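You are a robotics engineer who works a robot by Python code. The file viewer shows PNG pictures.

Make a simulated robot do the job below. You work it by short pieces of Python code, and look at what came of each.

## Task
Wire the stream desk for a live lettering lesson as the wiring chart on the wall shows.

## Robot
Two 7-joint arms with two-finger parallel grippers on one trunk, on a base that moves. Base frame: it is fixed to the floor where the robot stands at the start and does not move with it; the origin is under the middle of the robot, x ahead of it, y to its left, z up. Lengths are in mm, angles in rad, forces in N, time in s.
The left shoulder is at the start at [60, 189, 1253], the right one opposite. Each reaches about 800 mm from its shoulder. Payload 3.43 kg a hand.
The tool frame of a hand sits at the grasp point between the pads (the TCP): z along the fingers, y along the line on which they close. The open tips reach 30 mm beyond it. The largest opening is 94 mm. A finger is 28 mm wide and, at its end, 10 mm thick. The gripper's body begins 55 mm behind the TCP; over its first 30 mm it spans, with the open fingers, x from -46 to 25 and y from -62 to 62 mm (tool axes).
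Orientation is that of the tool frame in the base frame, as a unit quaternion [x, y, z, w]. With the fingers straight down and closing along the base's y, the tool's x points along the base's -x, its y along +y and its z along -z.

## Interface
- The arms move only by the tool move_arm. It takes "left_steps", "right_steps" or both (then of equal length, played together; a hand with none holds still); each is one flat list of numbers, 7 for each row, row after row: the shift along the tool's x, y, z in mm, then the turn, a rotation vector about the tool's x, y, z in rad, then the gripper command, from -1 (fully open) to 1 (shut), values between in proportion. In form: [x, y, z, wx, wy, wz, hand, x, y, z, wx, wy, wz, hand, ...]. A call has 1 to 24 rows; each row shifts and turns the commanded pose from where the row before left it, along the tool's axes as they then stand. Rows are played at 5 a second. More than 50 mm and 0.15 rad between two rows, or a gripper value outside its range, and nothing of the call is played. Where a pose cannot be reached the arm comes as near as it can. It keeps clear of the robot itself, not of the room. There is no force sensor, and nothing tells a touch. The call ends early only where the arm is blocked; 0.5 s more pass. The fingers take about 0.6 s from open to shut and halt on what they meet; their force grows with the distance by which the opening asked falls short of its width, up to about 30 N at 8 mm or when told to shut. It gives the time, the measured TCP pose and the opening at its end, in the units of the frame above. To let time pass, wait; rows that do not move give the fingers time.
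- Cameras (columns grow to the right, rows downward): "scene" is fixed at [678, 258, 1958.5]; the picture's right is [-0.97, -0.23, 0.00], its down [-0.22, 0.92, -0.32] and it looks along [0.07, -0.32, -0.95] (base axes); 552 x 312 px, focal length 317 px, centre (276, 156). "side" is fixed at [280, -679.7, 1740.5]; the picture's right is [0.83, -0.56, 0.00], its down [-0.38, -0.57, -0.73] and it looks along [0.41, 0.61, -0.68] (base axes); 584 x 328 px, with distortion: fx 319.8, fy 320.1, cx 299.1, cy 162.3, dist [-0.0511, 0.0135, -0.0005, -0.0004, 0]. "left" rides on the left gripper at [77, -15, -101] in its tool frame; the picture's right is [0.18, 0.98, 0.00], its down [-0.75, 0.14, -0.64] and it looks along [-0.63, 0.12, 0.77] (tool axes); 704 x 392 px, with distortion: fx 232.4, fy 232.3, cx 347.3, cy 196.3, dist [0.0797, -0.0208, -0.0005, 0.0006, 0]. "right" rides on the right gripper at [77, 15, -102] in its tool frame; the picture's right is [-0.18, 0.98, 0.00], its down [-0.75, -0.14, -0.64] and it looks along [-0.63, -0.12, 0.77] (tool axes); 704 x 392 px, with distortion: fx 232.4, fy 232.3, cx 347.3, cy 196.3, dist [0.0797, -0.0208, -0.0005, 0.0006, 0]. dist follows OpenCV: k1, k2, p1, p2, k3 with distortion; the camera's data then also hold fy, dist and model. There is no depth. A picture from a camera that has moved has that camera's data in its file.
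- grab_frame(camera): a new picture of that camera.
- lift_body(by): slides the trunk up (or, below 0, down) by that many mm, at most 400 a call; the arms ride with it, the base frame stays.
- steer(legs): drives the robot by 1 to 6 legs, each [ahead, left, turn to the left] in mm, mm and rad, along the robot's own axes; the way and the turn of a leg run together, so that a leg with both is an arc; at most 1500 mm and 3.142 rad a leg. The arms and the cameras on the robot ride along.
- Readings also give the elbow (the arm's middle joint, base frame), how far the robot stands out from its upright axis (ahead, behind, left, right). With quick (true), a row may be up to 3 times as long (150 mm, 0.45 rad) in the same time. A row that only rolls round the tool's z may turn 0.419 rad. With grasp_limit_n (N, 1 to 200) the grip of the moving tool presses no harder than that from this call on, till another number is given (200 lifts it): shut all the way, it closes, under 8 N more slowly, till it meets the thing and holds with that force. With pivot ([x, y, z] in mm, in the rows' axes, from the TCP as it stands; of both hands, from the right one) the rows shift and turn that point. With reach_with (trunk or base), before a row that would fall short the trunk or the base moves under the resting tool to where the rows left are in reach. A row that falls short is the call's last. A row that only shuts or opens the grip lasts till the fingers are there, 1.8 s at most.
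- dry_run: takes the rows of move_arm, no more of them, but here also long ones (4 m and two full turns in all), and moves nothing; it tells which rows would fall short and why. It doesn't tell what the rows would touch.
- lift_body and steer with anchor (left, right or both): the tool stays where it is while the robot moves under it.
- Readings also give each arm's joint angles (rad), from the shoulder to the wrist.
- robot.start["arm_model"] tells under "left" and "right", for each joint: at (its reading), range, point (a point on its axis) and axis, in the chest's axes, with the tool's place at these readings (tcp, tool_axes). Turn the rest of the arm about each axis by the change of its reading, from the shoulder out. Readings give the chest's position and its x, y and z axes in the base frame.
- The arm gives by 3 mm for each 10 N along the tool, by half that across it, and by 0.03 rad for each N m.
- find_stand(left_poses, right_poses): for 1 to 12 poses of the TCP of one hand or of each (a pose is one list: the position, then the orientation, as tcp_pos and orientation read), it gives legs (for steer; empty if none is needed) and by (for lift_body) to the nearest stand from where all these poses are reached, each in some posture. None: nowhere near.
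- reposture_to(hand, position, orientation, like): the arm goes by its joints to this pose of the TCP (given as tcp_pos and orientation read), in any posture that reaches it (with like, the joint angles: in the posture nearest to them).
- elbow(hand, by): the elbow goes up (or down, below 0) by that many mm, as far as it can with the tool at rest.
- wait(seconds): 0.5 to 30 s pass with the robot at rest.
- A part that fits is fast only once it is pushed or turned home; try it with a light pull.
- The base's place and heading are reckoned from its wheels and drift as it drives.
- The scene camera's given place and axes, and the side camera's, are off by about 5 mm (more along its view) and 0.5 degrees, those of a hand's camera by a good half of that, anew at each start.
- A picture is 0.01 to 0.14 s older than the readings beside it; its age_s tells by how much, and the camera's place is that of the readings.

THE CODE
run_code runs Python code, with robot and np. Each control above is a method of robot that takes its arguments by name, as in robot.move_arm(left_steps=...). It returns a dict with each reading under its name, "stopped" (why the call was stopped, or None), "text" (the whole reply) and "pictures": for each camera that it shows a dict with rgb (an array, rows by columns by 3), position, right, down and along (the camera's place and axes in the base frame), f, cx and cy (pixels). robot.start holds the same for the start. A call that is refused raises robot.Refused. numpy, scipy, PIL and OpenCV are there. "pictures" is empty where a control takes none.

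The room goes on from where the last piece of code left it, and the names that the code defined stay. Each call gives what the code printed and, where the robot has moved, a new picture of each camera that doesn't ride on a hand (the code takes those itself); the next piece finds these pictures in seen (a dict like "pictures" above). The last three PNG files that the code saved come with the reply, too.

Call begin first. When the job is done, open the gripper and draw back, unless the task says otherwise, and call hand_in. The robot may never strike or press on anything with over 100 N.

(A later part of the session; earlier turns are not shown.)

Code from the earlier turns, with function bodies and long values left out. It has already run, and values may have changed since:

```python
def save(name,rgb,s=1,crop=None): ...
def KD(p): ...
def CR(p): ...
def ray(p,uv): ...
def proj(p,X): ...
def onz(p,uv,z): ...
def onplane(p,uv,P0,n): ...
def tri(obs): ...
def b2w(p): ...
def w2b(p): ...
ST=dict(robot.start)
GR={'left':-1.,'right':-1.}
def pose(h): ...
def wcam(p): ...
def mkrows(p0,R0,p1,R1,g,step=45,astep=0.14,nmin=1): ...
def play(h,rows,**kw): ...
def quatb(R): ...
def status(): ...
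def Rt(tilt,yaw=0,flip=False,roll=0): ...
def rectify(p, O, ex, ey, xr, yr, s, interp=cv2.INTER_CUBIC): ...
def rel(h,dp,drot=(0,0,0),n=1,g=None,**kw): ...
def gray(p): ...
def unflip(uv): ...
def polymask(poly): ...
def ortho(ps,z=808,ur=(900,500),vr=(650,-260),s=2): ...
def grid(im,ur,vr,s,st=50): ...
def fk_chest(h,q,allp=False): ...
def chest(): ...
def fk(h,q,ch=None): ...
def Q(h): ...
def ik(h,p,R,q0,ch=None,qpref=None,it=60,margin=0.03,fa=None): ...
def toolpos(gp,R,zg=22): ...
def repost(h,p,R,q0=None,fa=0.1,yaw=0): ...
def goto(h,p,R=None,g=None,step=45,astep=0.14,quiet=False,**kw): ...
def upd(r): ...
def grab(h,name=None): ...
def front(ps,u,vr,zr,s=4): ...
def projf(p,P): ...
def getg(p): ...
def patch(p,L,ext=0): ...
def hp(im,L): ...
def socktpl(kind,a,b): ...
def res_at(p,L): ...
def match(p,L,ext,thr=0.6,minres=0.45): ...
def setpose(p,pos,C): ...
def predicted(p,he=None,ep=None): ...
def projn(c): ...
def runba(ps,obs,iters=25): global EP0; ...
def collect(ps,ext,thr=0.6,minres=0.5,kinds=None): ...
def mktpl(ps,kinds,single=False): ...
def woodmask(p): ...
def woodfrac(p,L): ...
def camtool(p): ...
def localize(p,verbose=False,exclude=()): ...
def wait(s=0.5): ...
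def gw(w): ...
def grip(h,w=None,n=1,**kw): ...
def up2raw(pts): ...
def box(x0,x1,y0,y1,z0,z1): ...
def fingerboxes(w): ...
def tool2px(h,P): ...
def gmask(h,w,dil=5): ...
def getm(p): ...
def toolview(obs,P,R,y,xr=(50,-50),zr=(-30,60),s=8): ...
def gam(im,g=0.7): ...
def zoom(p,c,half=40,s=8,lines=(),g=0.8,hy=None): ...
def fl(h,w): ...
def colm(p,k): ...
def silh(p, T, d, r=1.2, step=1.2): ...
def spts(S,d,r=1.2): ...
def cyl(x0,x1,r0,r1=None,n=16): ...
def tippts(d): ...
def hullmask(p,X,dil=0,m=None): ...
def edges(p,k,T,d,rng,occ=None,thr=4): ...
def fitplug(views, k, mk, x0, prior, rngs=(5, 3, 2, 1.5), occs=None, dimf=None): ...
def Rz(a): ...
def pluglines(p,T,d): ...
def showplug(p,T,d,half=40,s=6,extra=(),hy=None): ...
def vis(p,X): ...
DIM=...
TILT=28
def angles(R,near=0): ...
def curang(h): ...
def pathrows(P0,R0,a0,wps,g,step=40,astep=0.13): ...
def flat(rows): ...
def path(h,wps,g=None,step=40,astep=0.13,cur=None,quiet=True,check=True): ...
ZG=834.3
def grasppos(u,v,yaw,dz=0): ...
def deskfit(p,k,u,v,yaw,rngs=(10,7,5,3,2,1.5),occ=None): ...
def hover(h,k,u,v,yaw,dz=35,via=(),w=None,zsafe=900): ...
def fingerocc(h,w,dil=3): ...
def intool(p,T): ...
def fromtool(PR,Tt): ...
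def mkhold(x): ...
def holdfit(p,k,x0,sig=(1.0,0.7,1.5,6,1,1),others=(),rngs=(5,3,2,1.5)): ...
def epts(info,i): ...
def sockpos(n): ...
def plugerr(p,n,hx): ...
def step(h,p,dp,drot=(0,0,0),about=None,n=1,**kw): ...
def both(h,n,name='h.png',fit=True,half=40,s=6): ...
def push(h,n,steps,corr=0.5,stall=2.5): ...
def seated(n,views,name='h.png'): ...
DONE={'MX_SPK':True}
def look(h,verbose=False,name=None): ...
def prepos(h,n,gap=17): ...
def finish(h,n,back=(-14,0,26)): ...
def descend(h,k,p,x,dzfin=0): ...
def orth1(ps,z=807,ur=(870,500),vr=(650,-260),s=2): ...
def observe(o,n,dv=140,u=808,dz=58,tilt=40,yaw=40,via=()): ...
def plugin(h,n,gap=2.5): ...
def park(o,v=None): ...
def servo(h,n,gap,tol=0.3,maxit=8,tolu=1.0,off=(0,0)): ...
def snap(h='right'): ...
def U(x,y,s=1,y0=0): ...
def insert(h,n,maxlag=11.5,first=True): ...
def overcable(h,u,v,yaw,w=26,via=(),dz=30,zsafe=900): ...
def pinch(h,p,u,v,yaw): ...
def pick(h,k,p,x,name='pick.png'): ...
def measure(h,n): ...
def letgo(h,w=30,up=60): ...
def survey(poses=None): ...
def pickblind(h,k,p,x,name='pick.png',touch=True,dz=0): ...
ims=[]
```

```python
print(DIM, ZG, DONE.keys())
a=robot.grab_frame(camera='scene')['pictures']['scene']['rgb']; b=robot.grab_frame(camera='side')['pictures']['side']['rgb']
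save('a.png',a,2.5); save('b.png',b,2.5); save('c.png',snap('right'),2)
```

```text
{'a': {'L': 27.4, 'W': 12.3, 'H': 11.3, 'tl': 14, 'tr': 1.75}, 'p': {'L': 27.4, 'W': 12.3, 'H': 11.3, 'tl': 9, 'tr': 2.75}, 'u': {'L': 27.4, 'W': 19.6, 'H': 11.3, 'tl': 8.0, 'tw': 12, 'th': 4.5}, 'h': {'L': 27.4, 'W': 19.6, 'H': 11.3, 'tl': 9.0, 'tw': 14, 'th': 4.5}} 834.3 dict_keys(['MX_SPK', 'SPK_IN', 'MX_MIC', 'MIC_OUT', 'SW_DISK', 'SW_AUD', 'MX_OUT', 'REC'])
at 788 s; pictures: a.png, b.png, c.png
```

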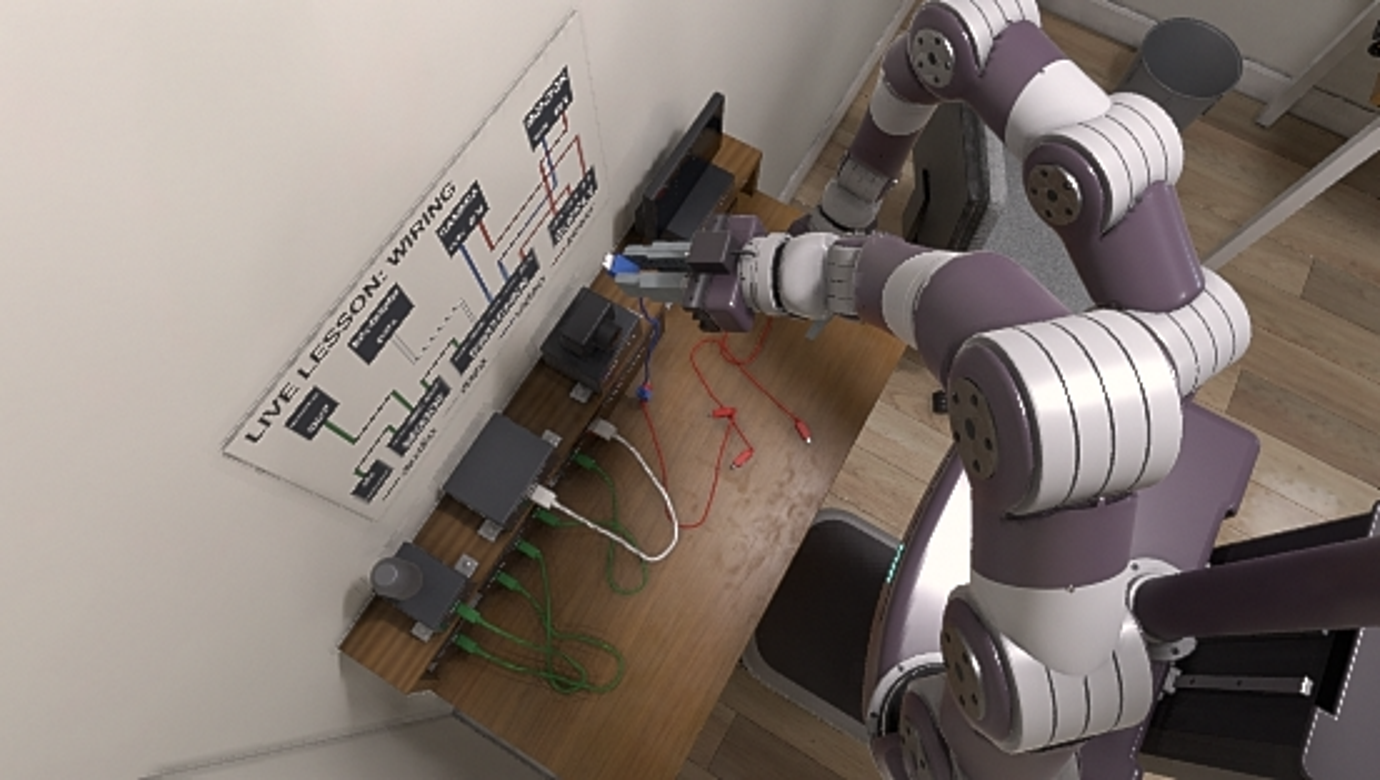

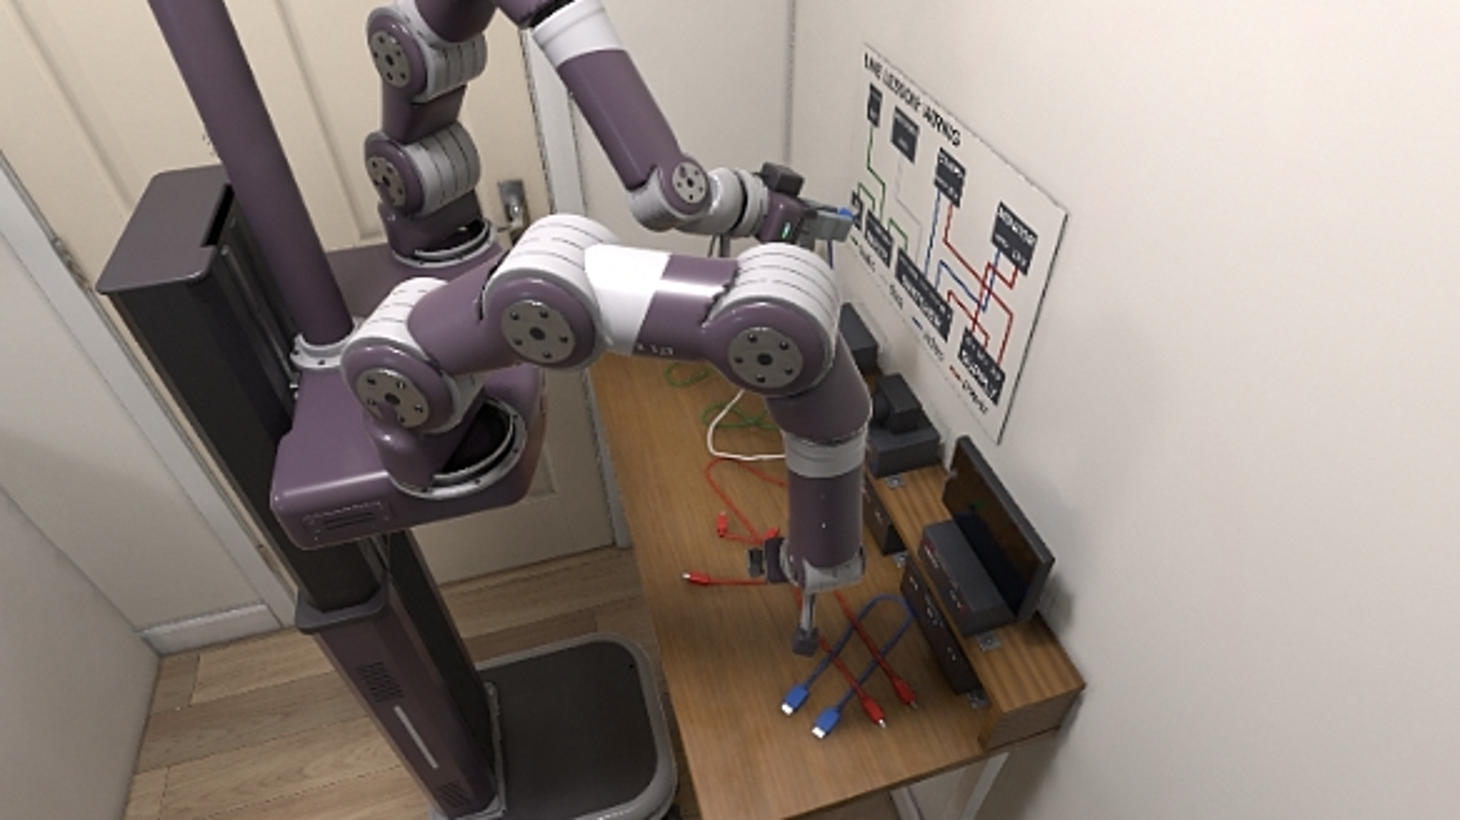

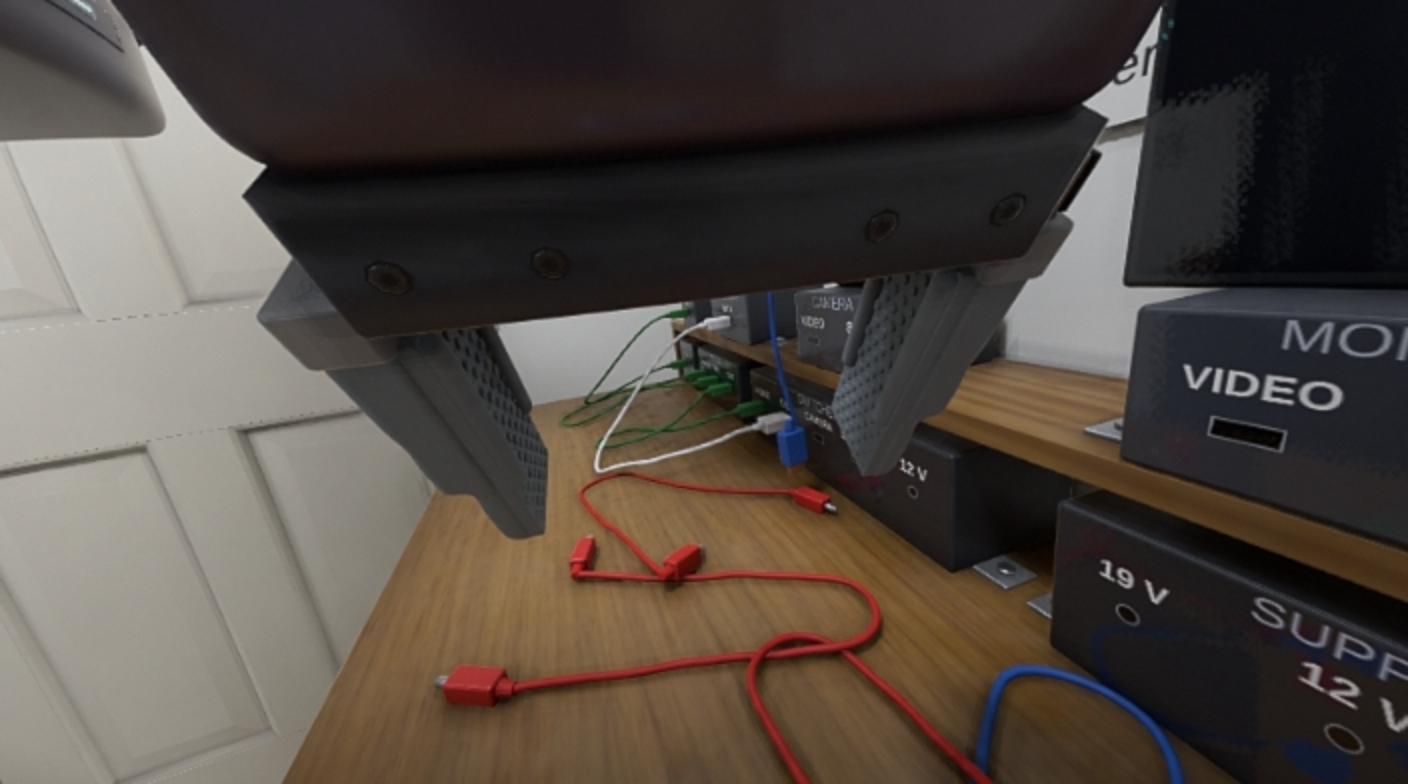

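```python
def dry(h,wps,cur=None):
    P0,R0=cur or pose(h); a0=angles(R0,curang(h)[1])
    lr=pathrows(P0,R0,a0,wps,GR[h],120,0.4)
    if len(lr)>24: return 'too long %d'%len(lr)
    r=robot.dry_run(**{h+'_steps':flat(lr)})
    return [f'{k}: {r[k]}' for k in r if 'short' in k] or 'ok'
print(Q('left'))
c1=[([740,166,1310],(72,40)),([705,300,1310],(75,65)),([700,420,1300],(78,40)),([650,590,1280],(78,5))]
print(dry('left',c1))
c2=[([720,166,1310],(72,-10)),([680,300,1310],(75,-35)),([630,440,1300],(72,-35)),([600,590,1280],(72,-35))]
print(dry('left',c2))
c3=[([720,166,1310],(78,10)),([705,300,1310],(80,-10)),([680,440,1300],(80,-25)),([600,590,1280],(75,-35))]
print(dry('left',c3))
c4=[([700,166,1310],(65,-10)),([640,250,1310],(65,-50)),([605,440,1300],(68,-50)),([600,590,1280],(65,-50))]
print(dry('left',c4))
```

```text
[-0.84  0.4   0.17  1.96  1.45 -0.95 -0.67]
ok
ok
ok
ok
at 788 s; pictures: scene, side
```

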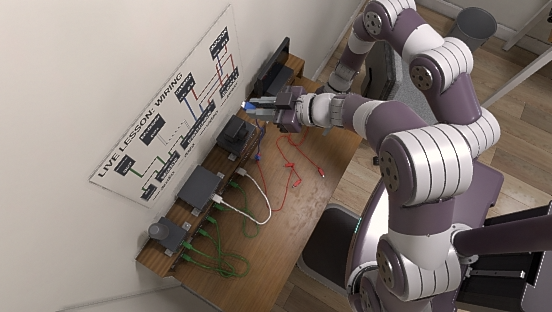

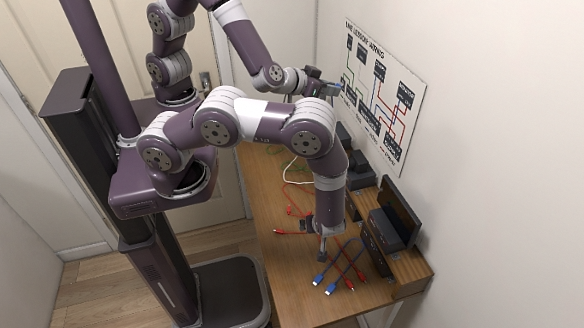

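```python
path('left',[([700,166,1310],(65,-10)),([640,250,1310],(65,-50)),([600,440,1300],(62,-60))],step=25,quiet=False)
wait(1.0)
print([k for k in ST.keys()])
print('elbow',b2w(ST['left_elbow']) if 'left_elbow' in ST else None)
path('right',[([600,20,990],(40,80))],quiet=False); wait()
p=look('right'); save('c.png',p['rgb'][::-1,::-1],2)
b=robot.grab_frame(camera='side')['pictures']['side']['rgb']; save('b.png',b,2.5)
a=robot.grab_frame(camera='scene')['pictures']['scene']['rgb']; save('a.png',a,2.5)
```

```text
left [ 600.57  439.71 1301.9 ] [ 61.8  -59.98  -0.18] w 18.7 q [ 0.92  0.1   0.23  2.29 -2.15 -1.33  0.5 ] t 792.7
['stopped', 'text', 't', 'left_tcp_pos', 'left_orientation', 'left_grip_width', 'left_joint angles', 'left_elbow', 'right_tcp_pos', 'right_orientation', 'right_grip_width', 'right_joint angles', 'right_elbow', 'trunk travel left (down, up)', 'robot x, y, heading', 'stands out', 'chest position', 'chest axes', 'pictures', 'arm_model', "right joints allow a turn about the tool's z of", "left joints allow a turn about the tool's z of", 'stopped in row 1 (left hand)']
elbow [ 408.91  463.59 1616.2 ]
right [597.18  18.87 990.8 ] [39.92 80.4   0.12] w 94.1 q [ 0.49  0.8   0.62  1.94 -1.62 -0.66 -0.34] t 794.8
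at 797 s; pictures: scene, side, c.png, b.png, a.png
```

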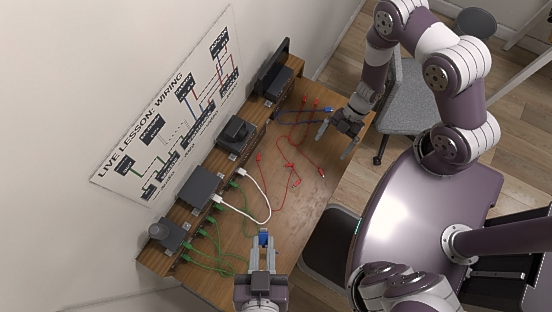

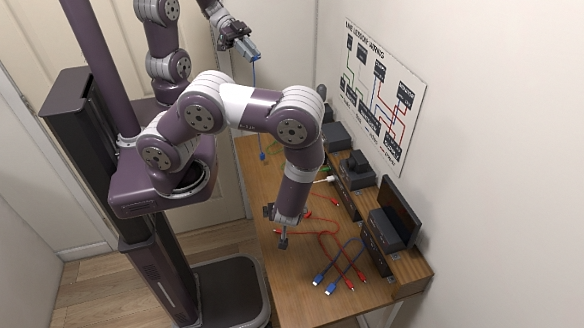

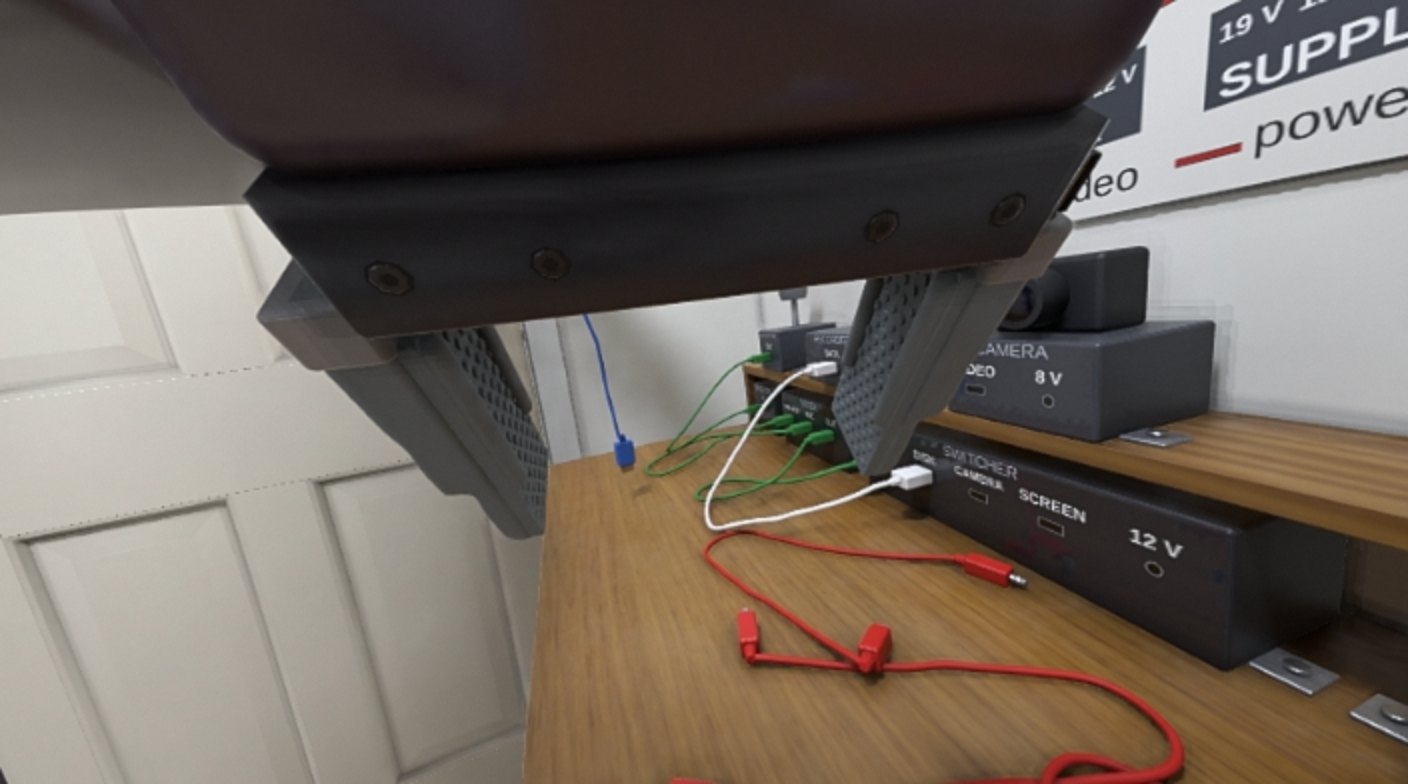

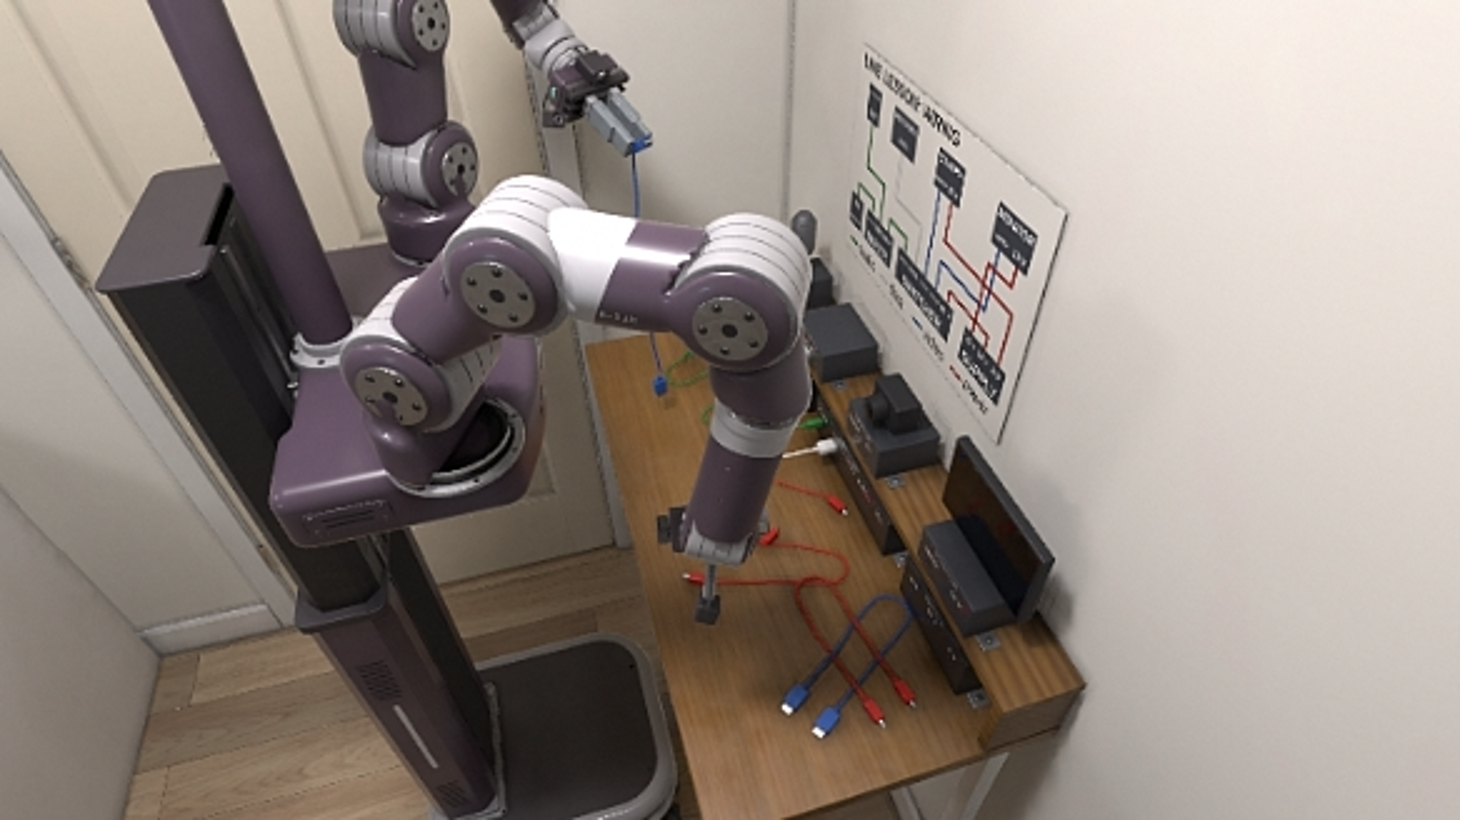

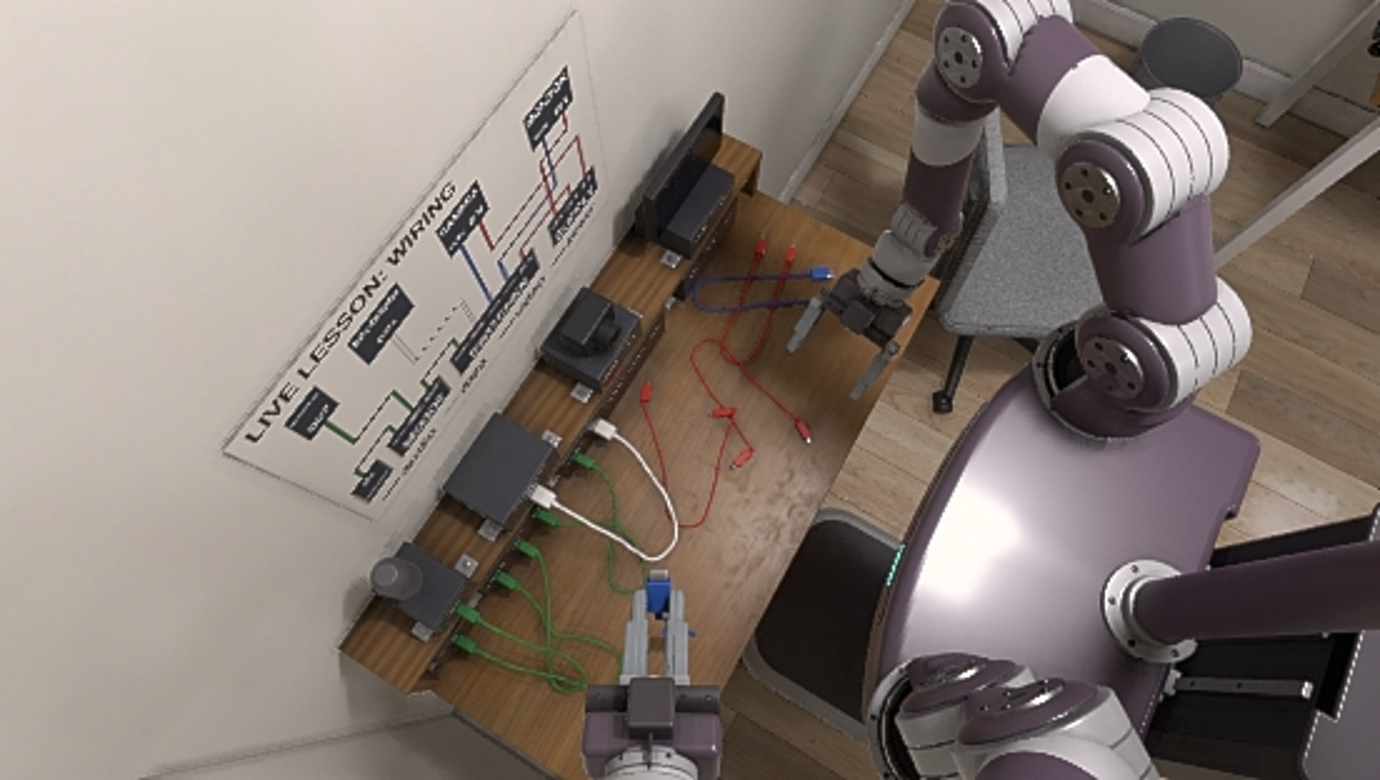

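```python
print(ST['trunk travel left (down, up)'])
SV=[]
for P,a_ in [([650,130,960],(TILT,85)),([590,60,970],(TILT,20)),([600,-110,970],(TILT,0))]:
    path('right',[(P,a_)],g=-1.); wait(); SV.append(look('right'))
save('o.png',orth1(SV,ur=(870,500),vr=(420,-260),s=2))
```

```text
[-891.0, 99.0]
at 808 s; pictures: scene, side, o.png
```

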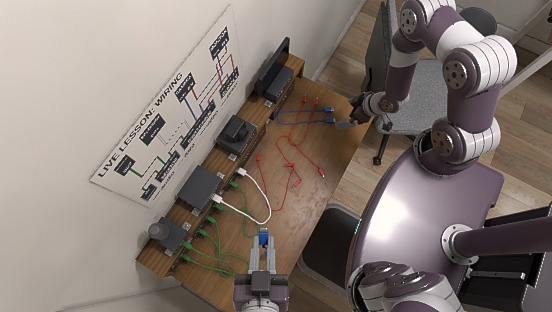

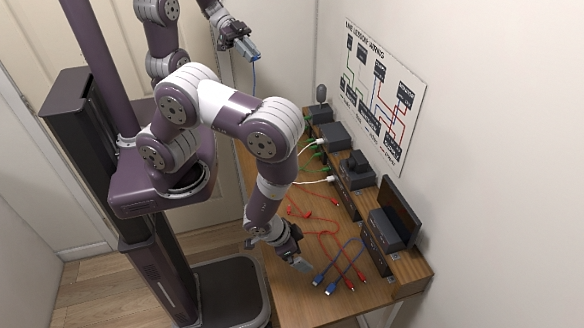

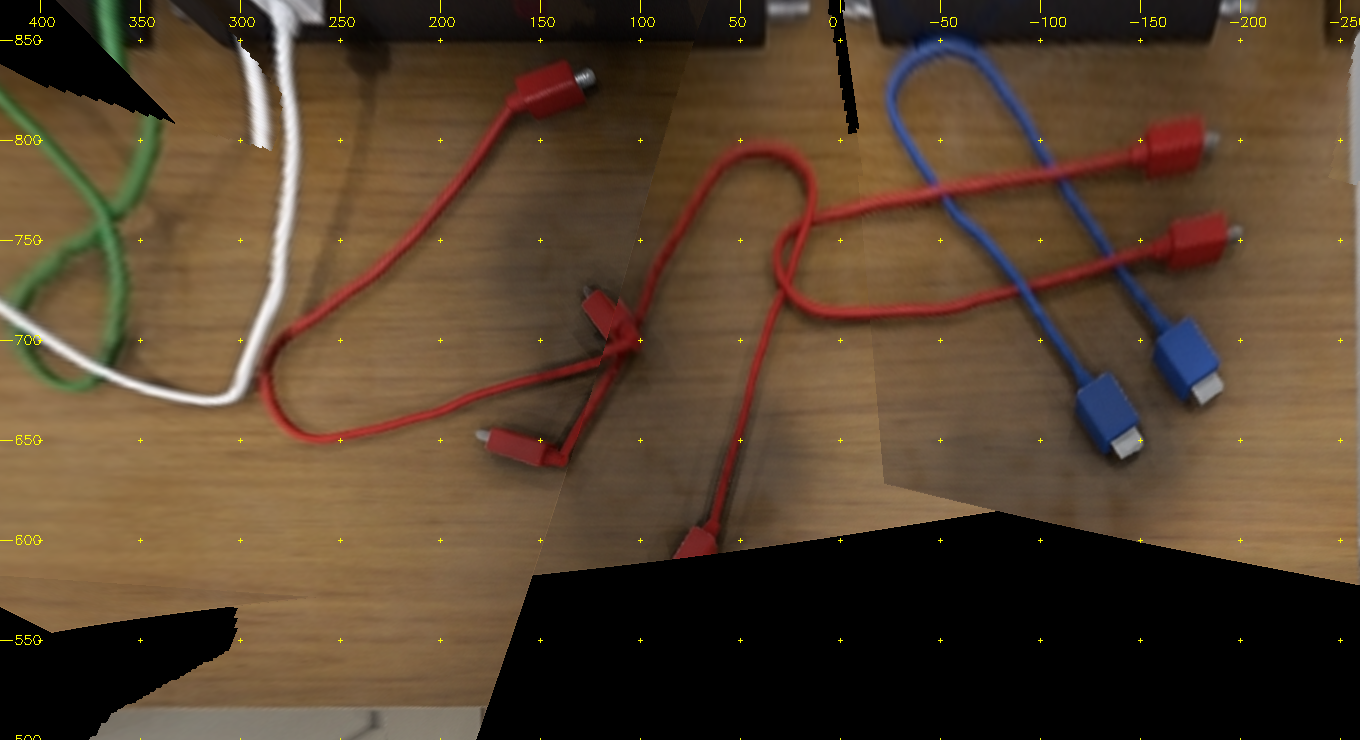

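```python
p=overcable('right',659,218,105,via=[([620,60,960],(TILT,60))])
```

```text
right [658.52 221.4  863.  ] [ 27.5  105.15  -0.03] w 25.9 q [-0.35  1.28  0.39  1.44 -1.54 -0.48  0.07] t 812.2
at 813 s; pictures: scene, side, h.png
```

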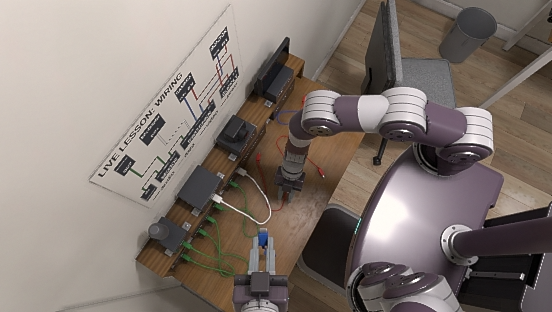

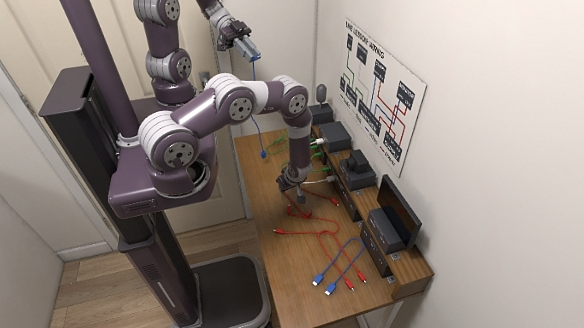

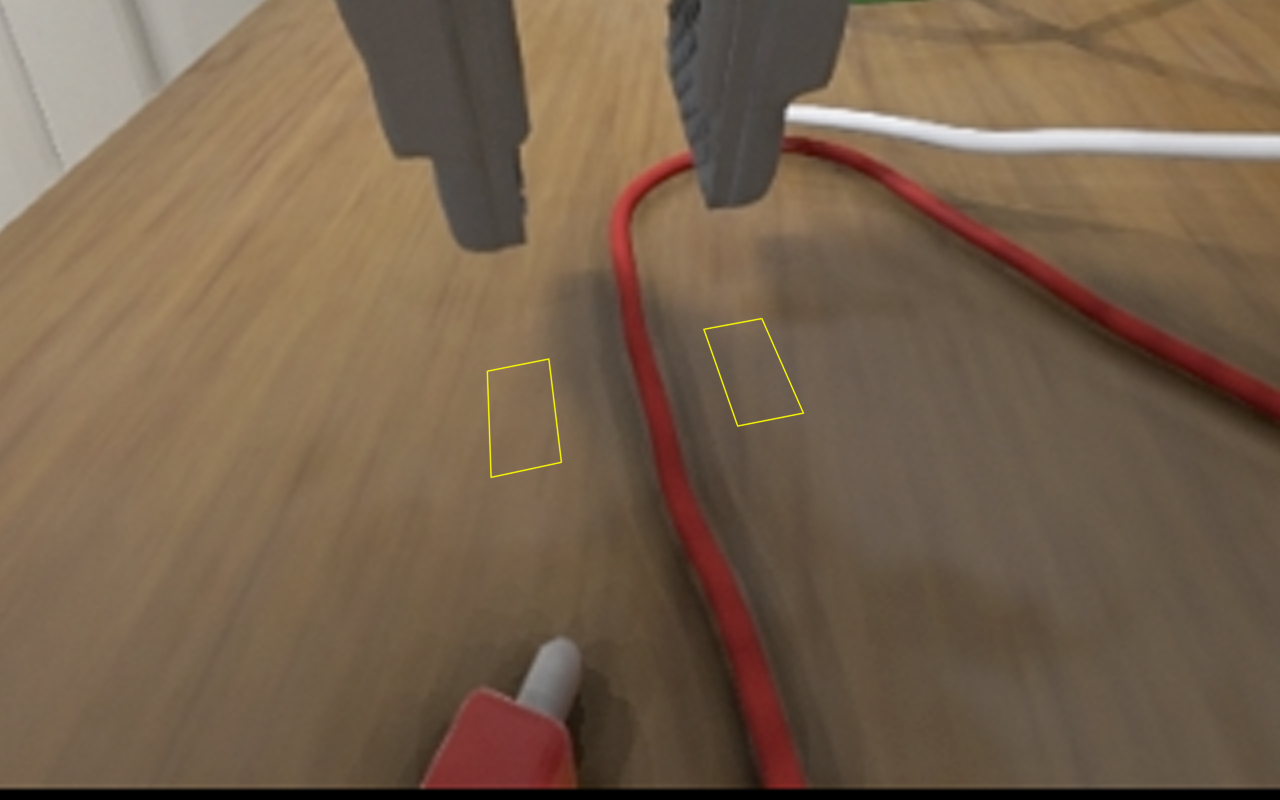

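```python
pinch('right',p,660,218,105)
path('right',[([662,205,870],(TILT,105)),([670,170,930],(35,100))],step=15,quiet=False); wait()
def ext(s=2.5):
    b=robot.grab_frame(camera='side')['pictures']['side']['rgb']; a=robot.grab_frame(camera='scene')['pictures']['scene']['rgb']
    save('b.png',np.hstack([b[60:320,200:440],a[40:300,170:410]]),3)
ext(); save('c.png',snap('right'),1.5)
```

```text
pinched 2.7
right [670.54 166.93 928.1 ] [35.37 99.89  0.16] w 2.7 q [-0.12  1.1   0.41  1.61 -1.63 -0.62  0.02] t 818.9
at 819 s; pictures: scene, side, b.png, c.png
```

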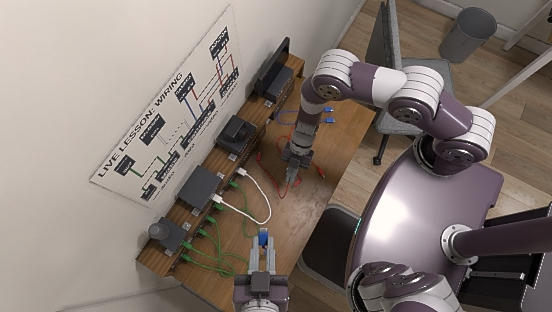

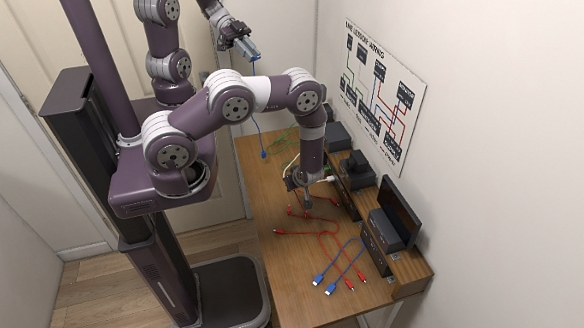

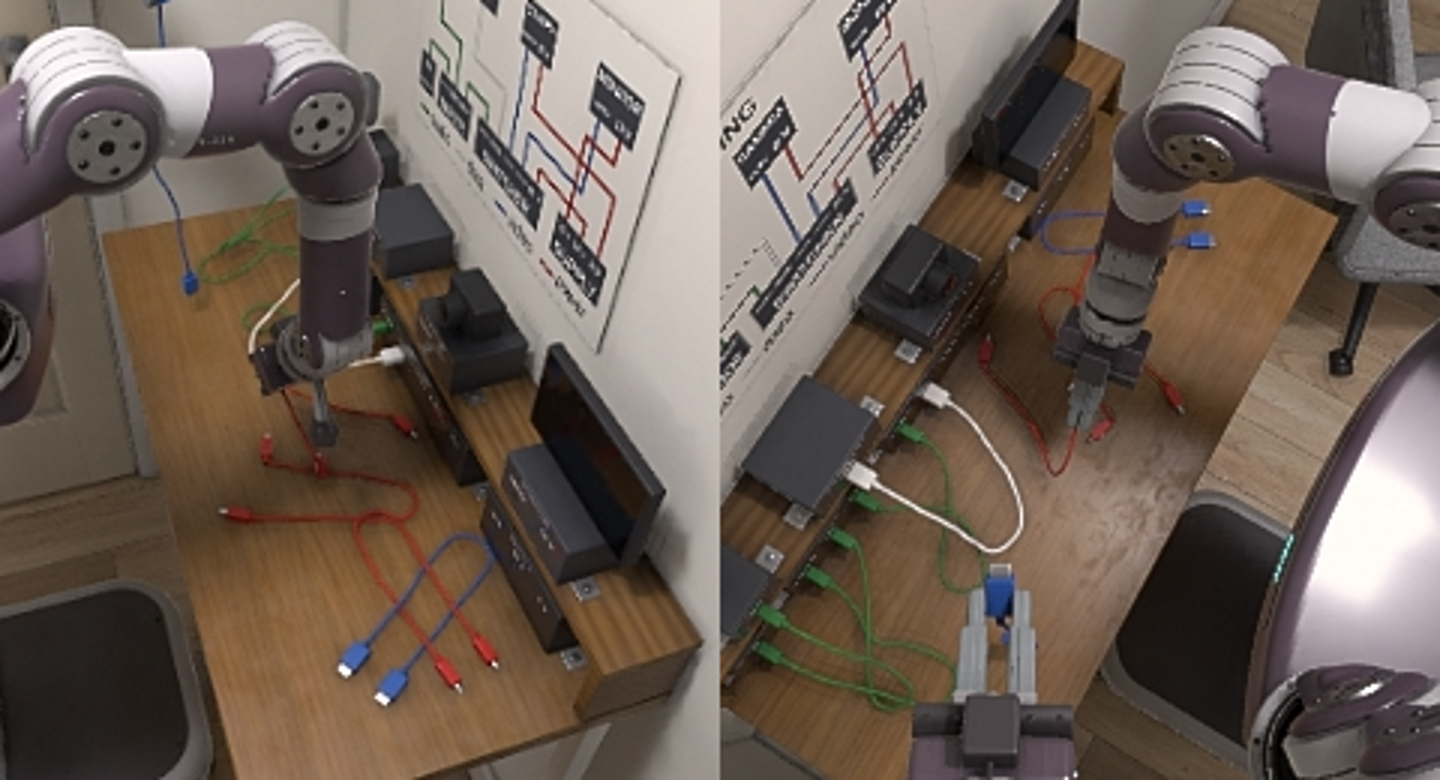

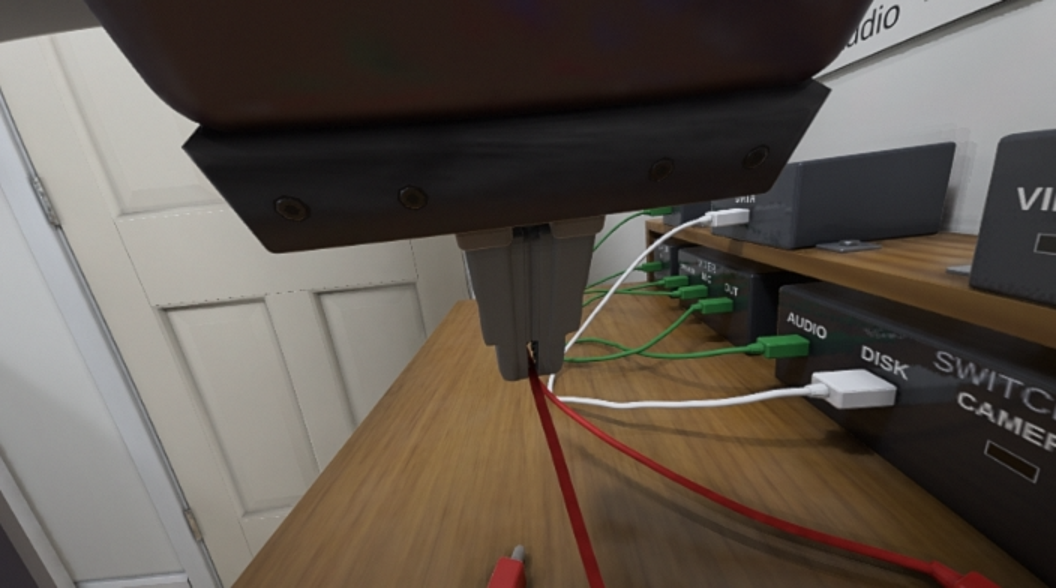

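```python
path('right',[([690,140,1000],(38,95)),([730,140,1100],(45,90)),([730,140,1190],(50,90))],step=20,quiet=False); wait(1.0)
ext()
print(dry('right',[([680,0,1190],(50,90)),([600,-150,1190],(50,90)),([565,-225,1180],(50,90)),([562,-215,1135],(48,90)),([560,-130,1070],(42,90)),([580,-30,970],(35,90)),([575,50,840],(TILT,90))]))
```

```text
right [ 728.18  143.11 1187.5 ] [49.93 89.6   0.06] w 2.2 q [ 0.07  0.57  0.17  1.92 -1.98 -0.99  0.59] t 823.5
ok
at 826 s; pictures: scene, side, b.png
```

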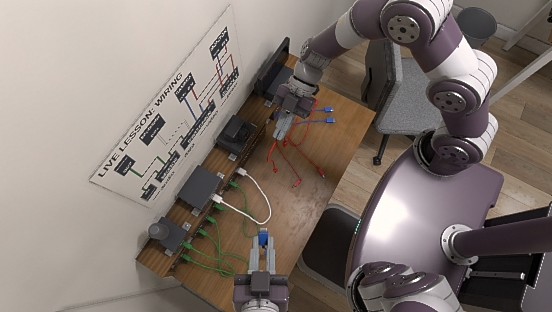

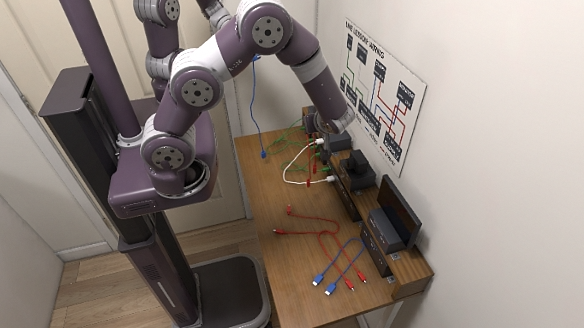

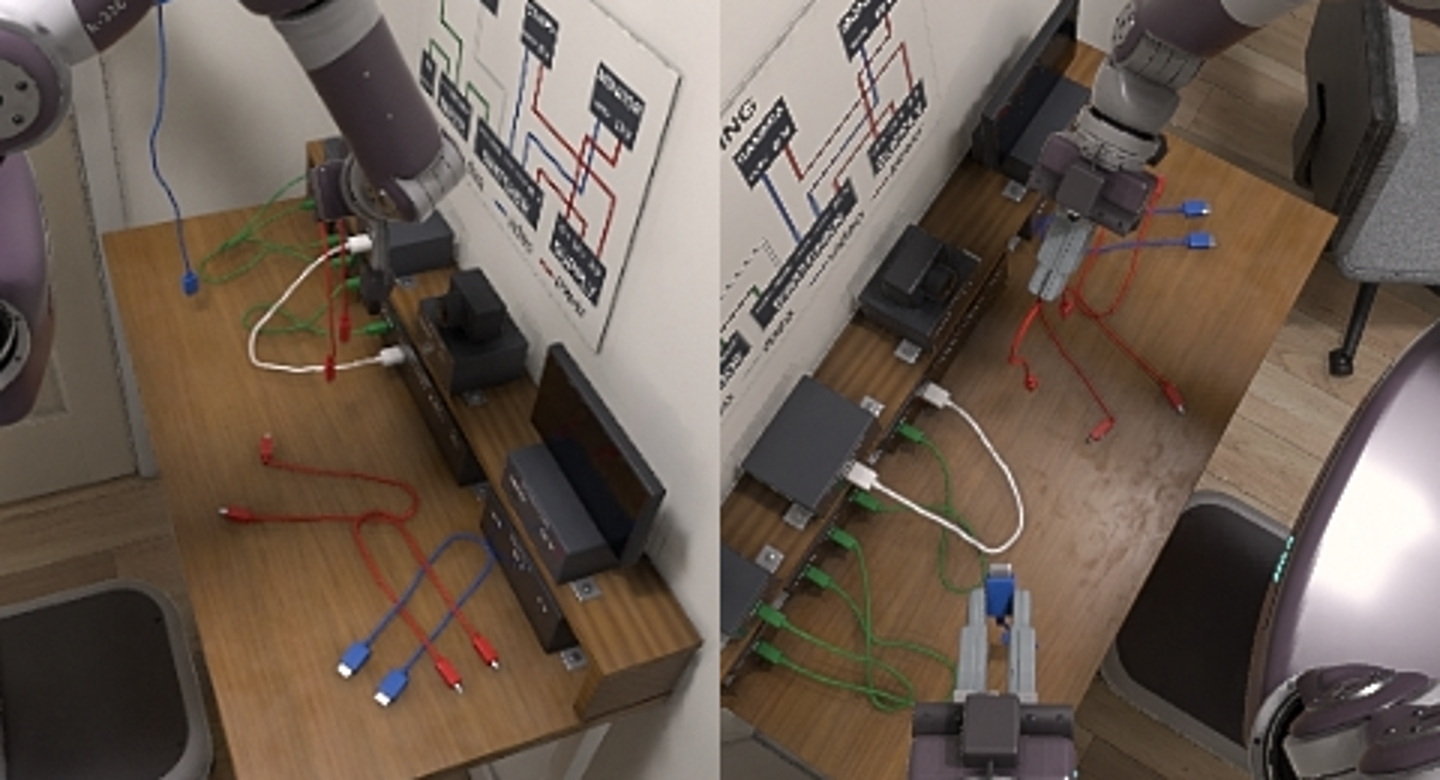

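```python
path('right',[([680,0,1190],(50,90)),([600,-150,1190],(50,90)),([570,-215,1190],(50,90))],step=20,quiet=False); wait(1.5)
A=grab('scene');B=grab('side')
save('a.png',A['rgb'],2.5); save('b.png',B['rgb'],2.5)
```

```text
right [ 572.14 -217.71 1191.4 ] [50.4  90.02 -0.34] w 2.2 q [ 1.06  0.74  0.1   1.65 -2.74 -1.47  0.3 ] t 834.2
at 836 s; pictures: scene, side, a.png, b.png
```

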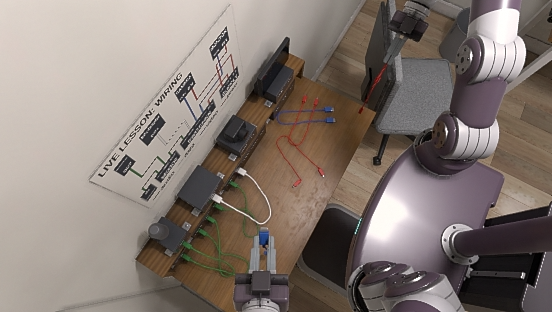

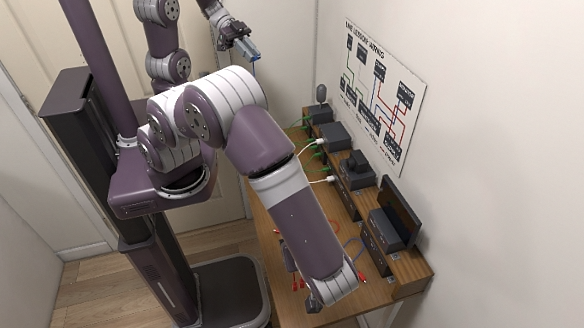

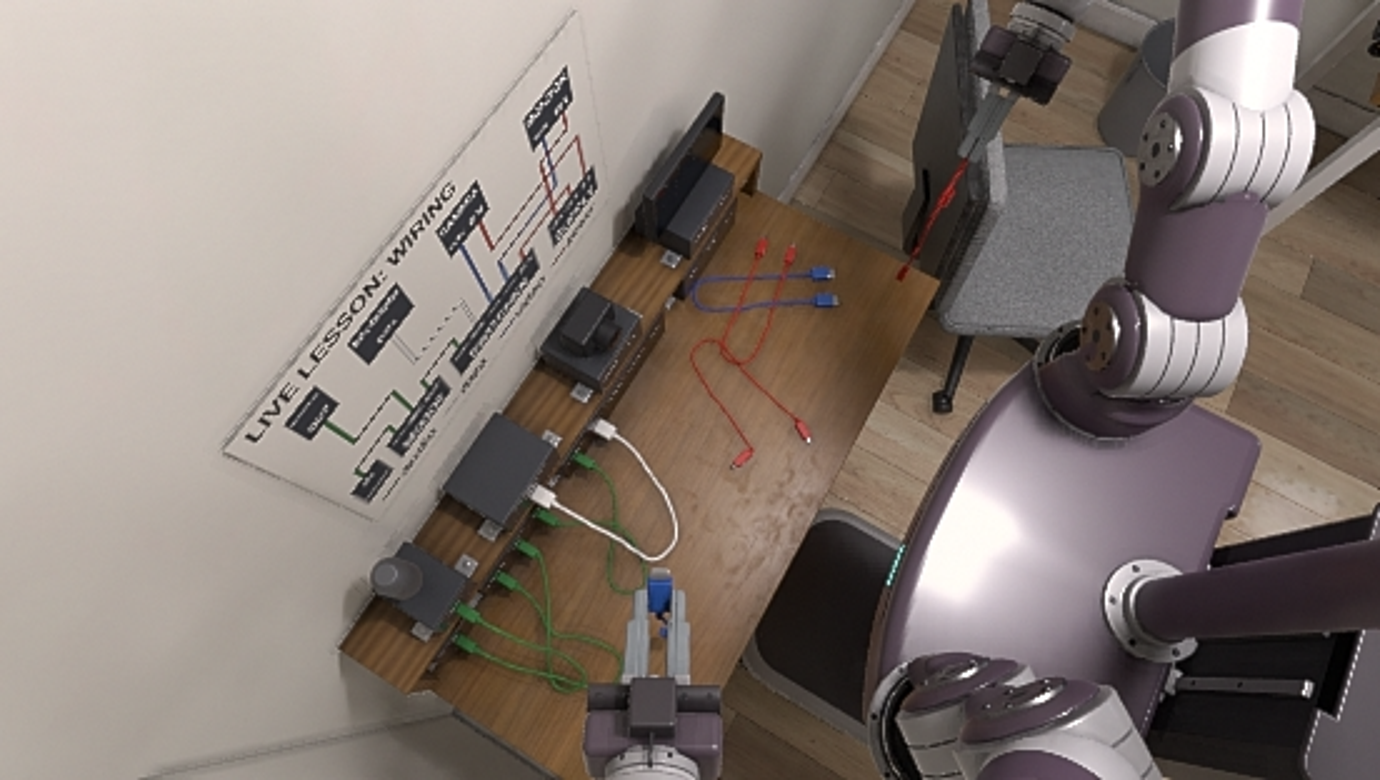

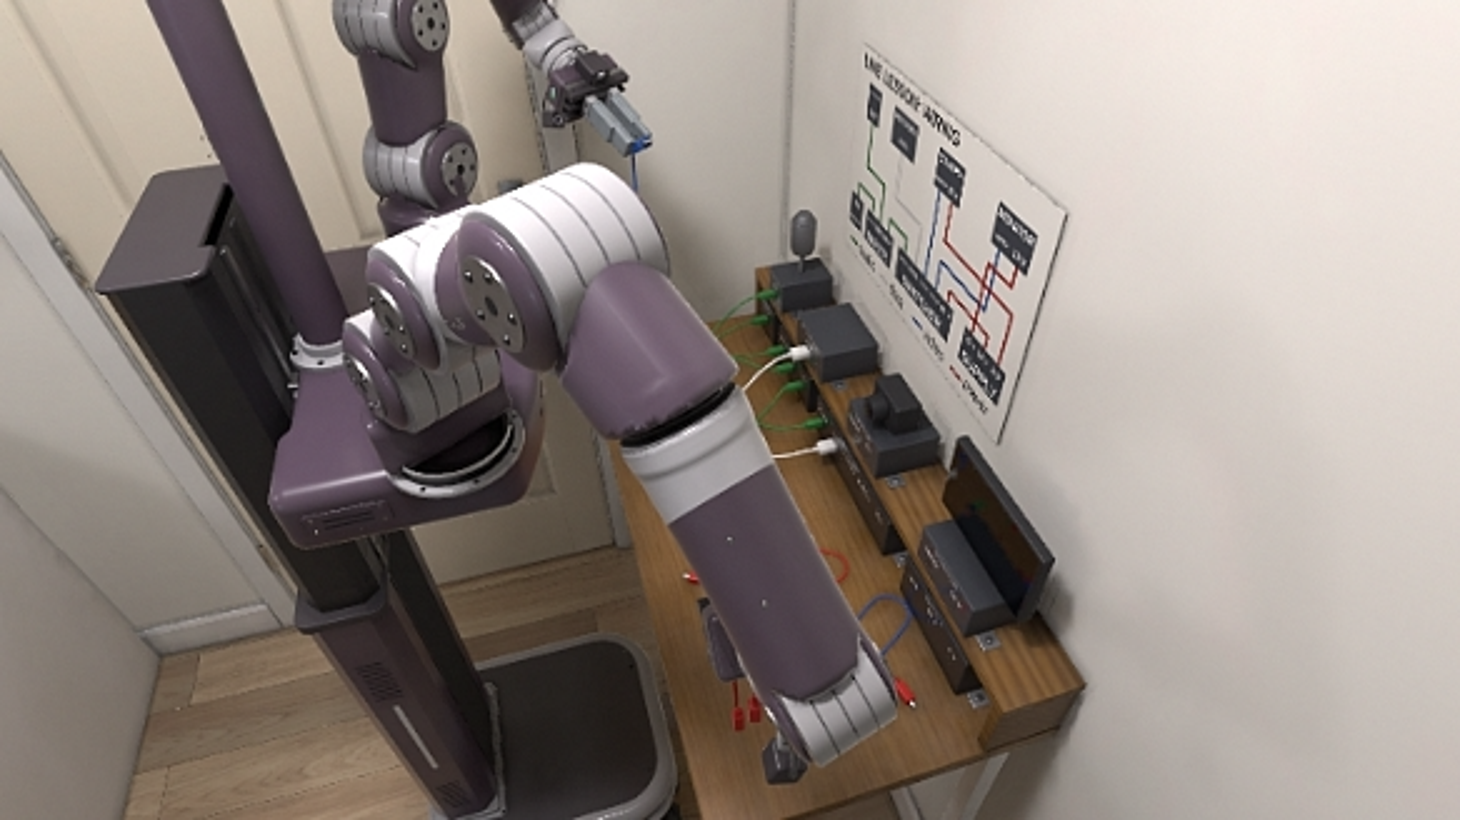

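```python
print(tri([(A,np.array([901,278])/2.5),(B,np.array([739,730])/2.5)]))
print(tri([(A,np.array([944,207])/2.5),(B,np.array([755,722])/2.5)]))
print(onz(A,np.array([939,280])/2.5,803))
save('c.png',snap('right'),1.5)
```

```text
(array([ 573.14, -186.65,  883.11]), [array([0.2, 0.2]), array([ 0.3, -0. ])])
(array([ 571.37, -239.99, 1010.77]), [array([-0.4, -0.3]), array([-0.8,  0.2])])
[ 519.52 -261.69  803.  ]
at 839 s; pictures: c.png
```

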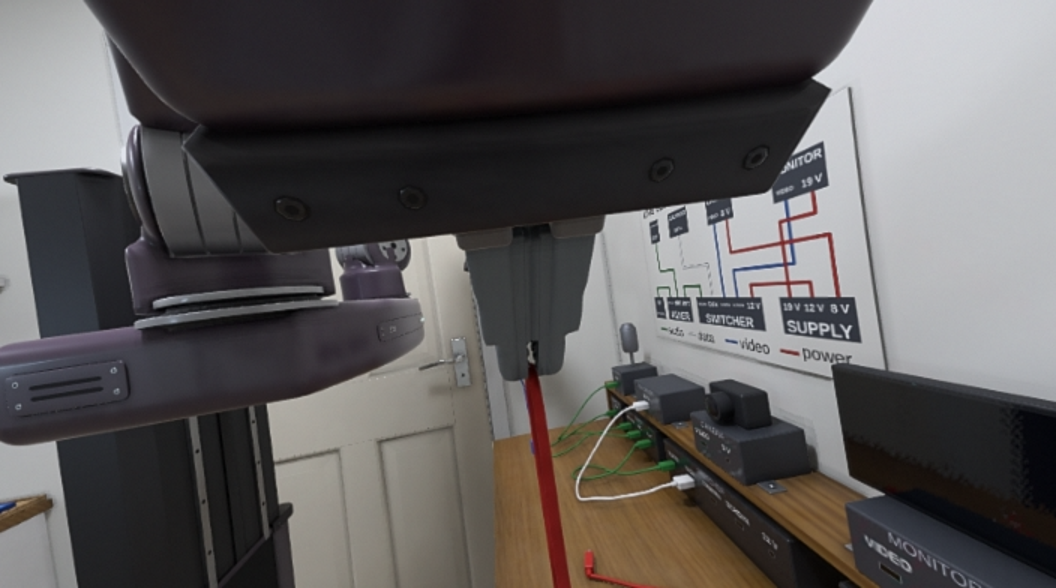

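```python
wp=[([592,-252,1135],(48,85)),([592,-240,1112],(46,85)),([592,-195,1090],(44,75)),([588,-135,1035],(40,55)),([578,-95,990],(35,45)),([575,-50,950],(30,35)),([572,-5,890],(TILT,20)),([572,20,845],(TILT,10))]
print(dry('right',wp))
path('right',wp[:4],step=12,quiet=False); wait(); ext()
```

```text
ok
right [ 588.54 -134.53 1035.  ] [39.85 55.08 -0.26] w 2.2 q [ 1.    0.72  0.47  1.97 -1.94 -0.69 -0.03] t 845.4
at 846 s; pictures: scene, side, b.png
```

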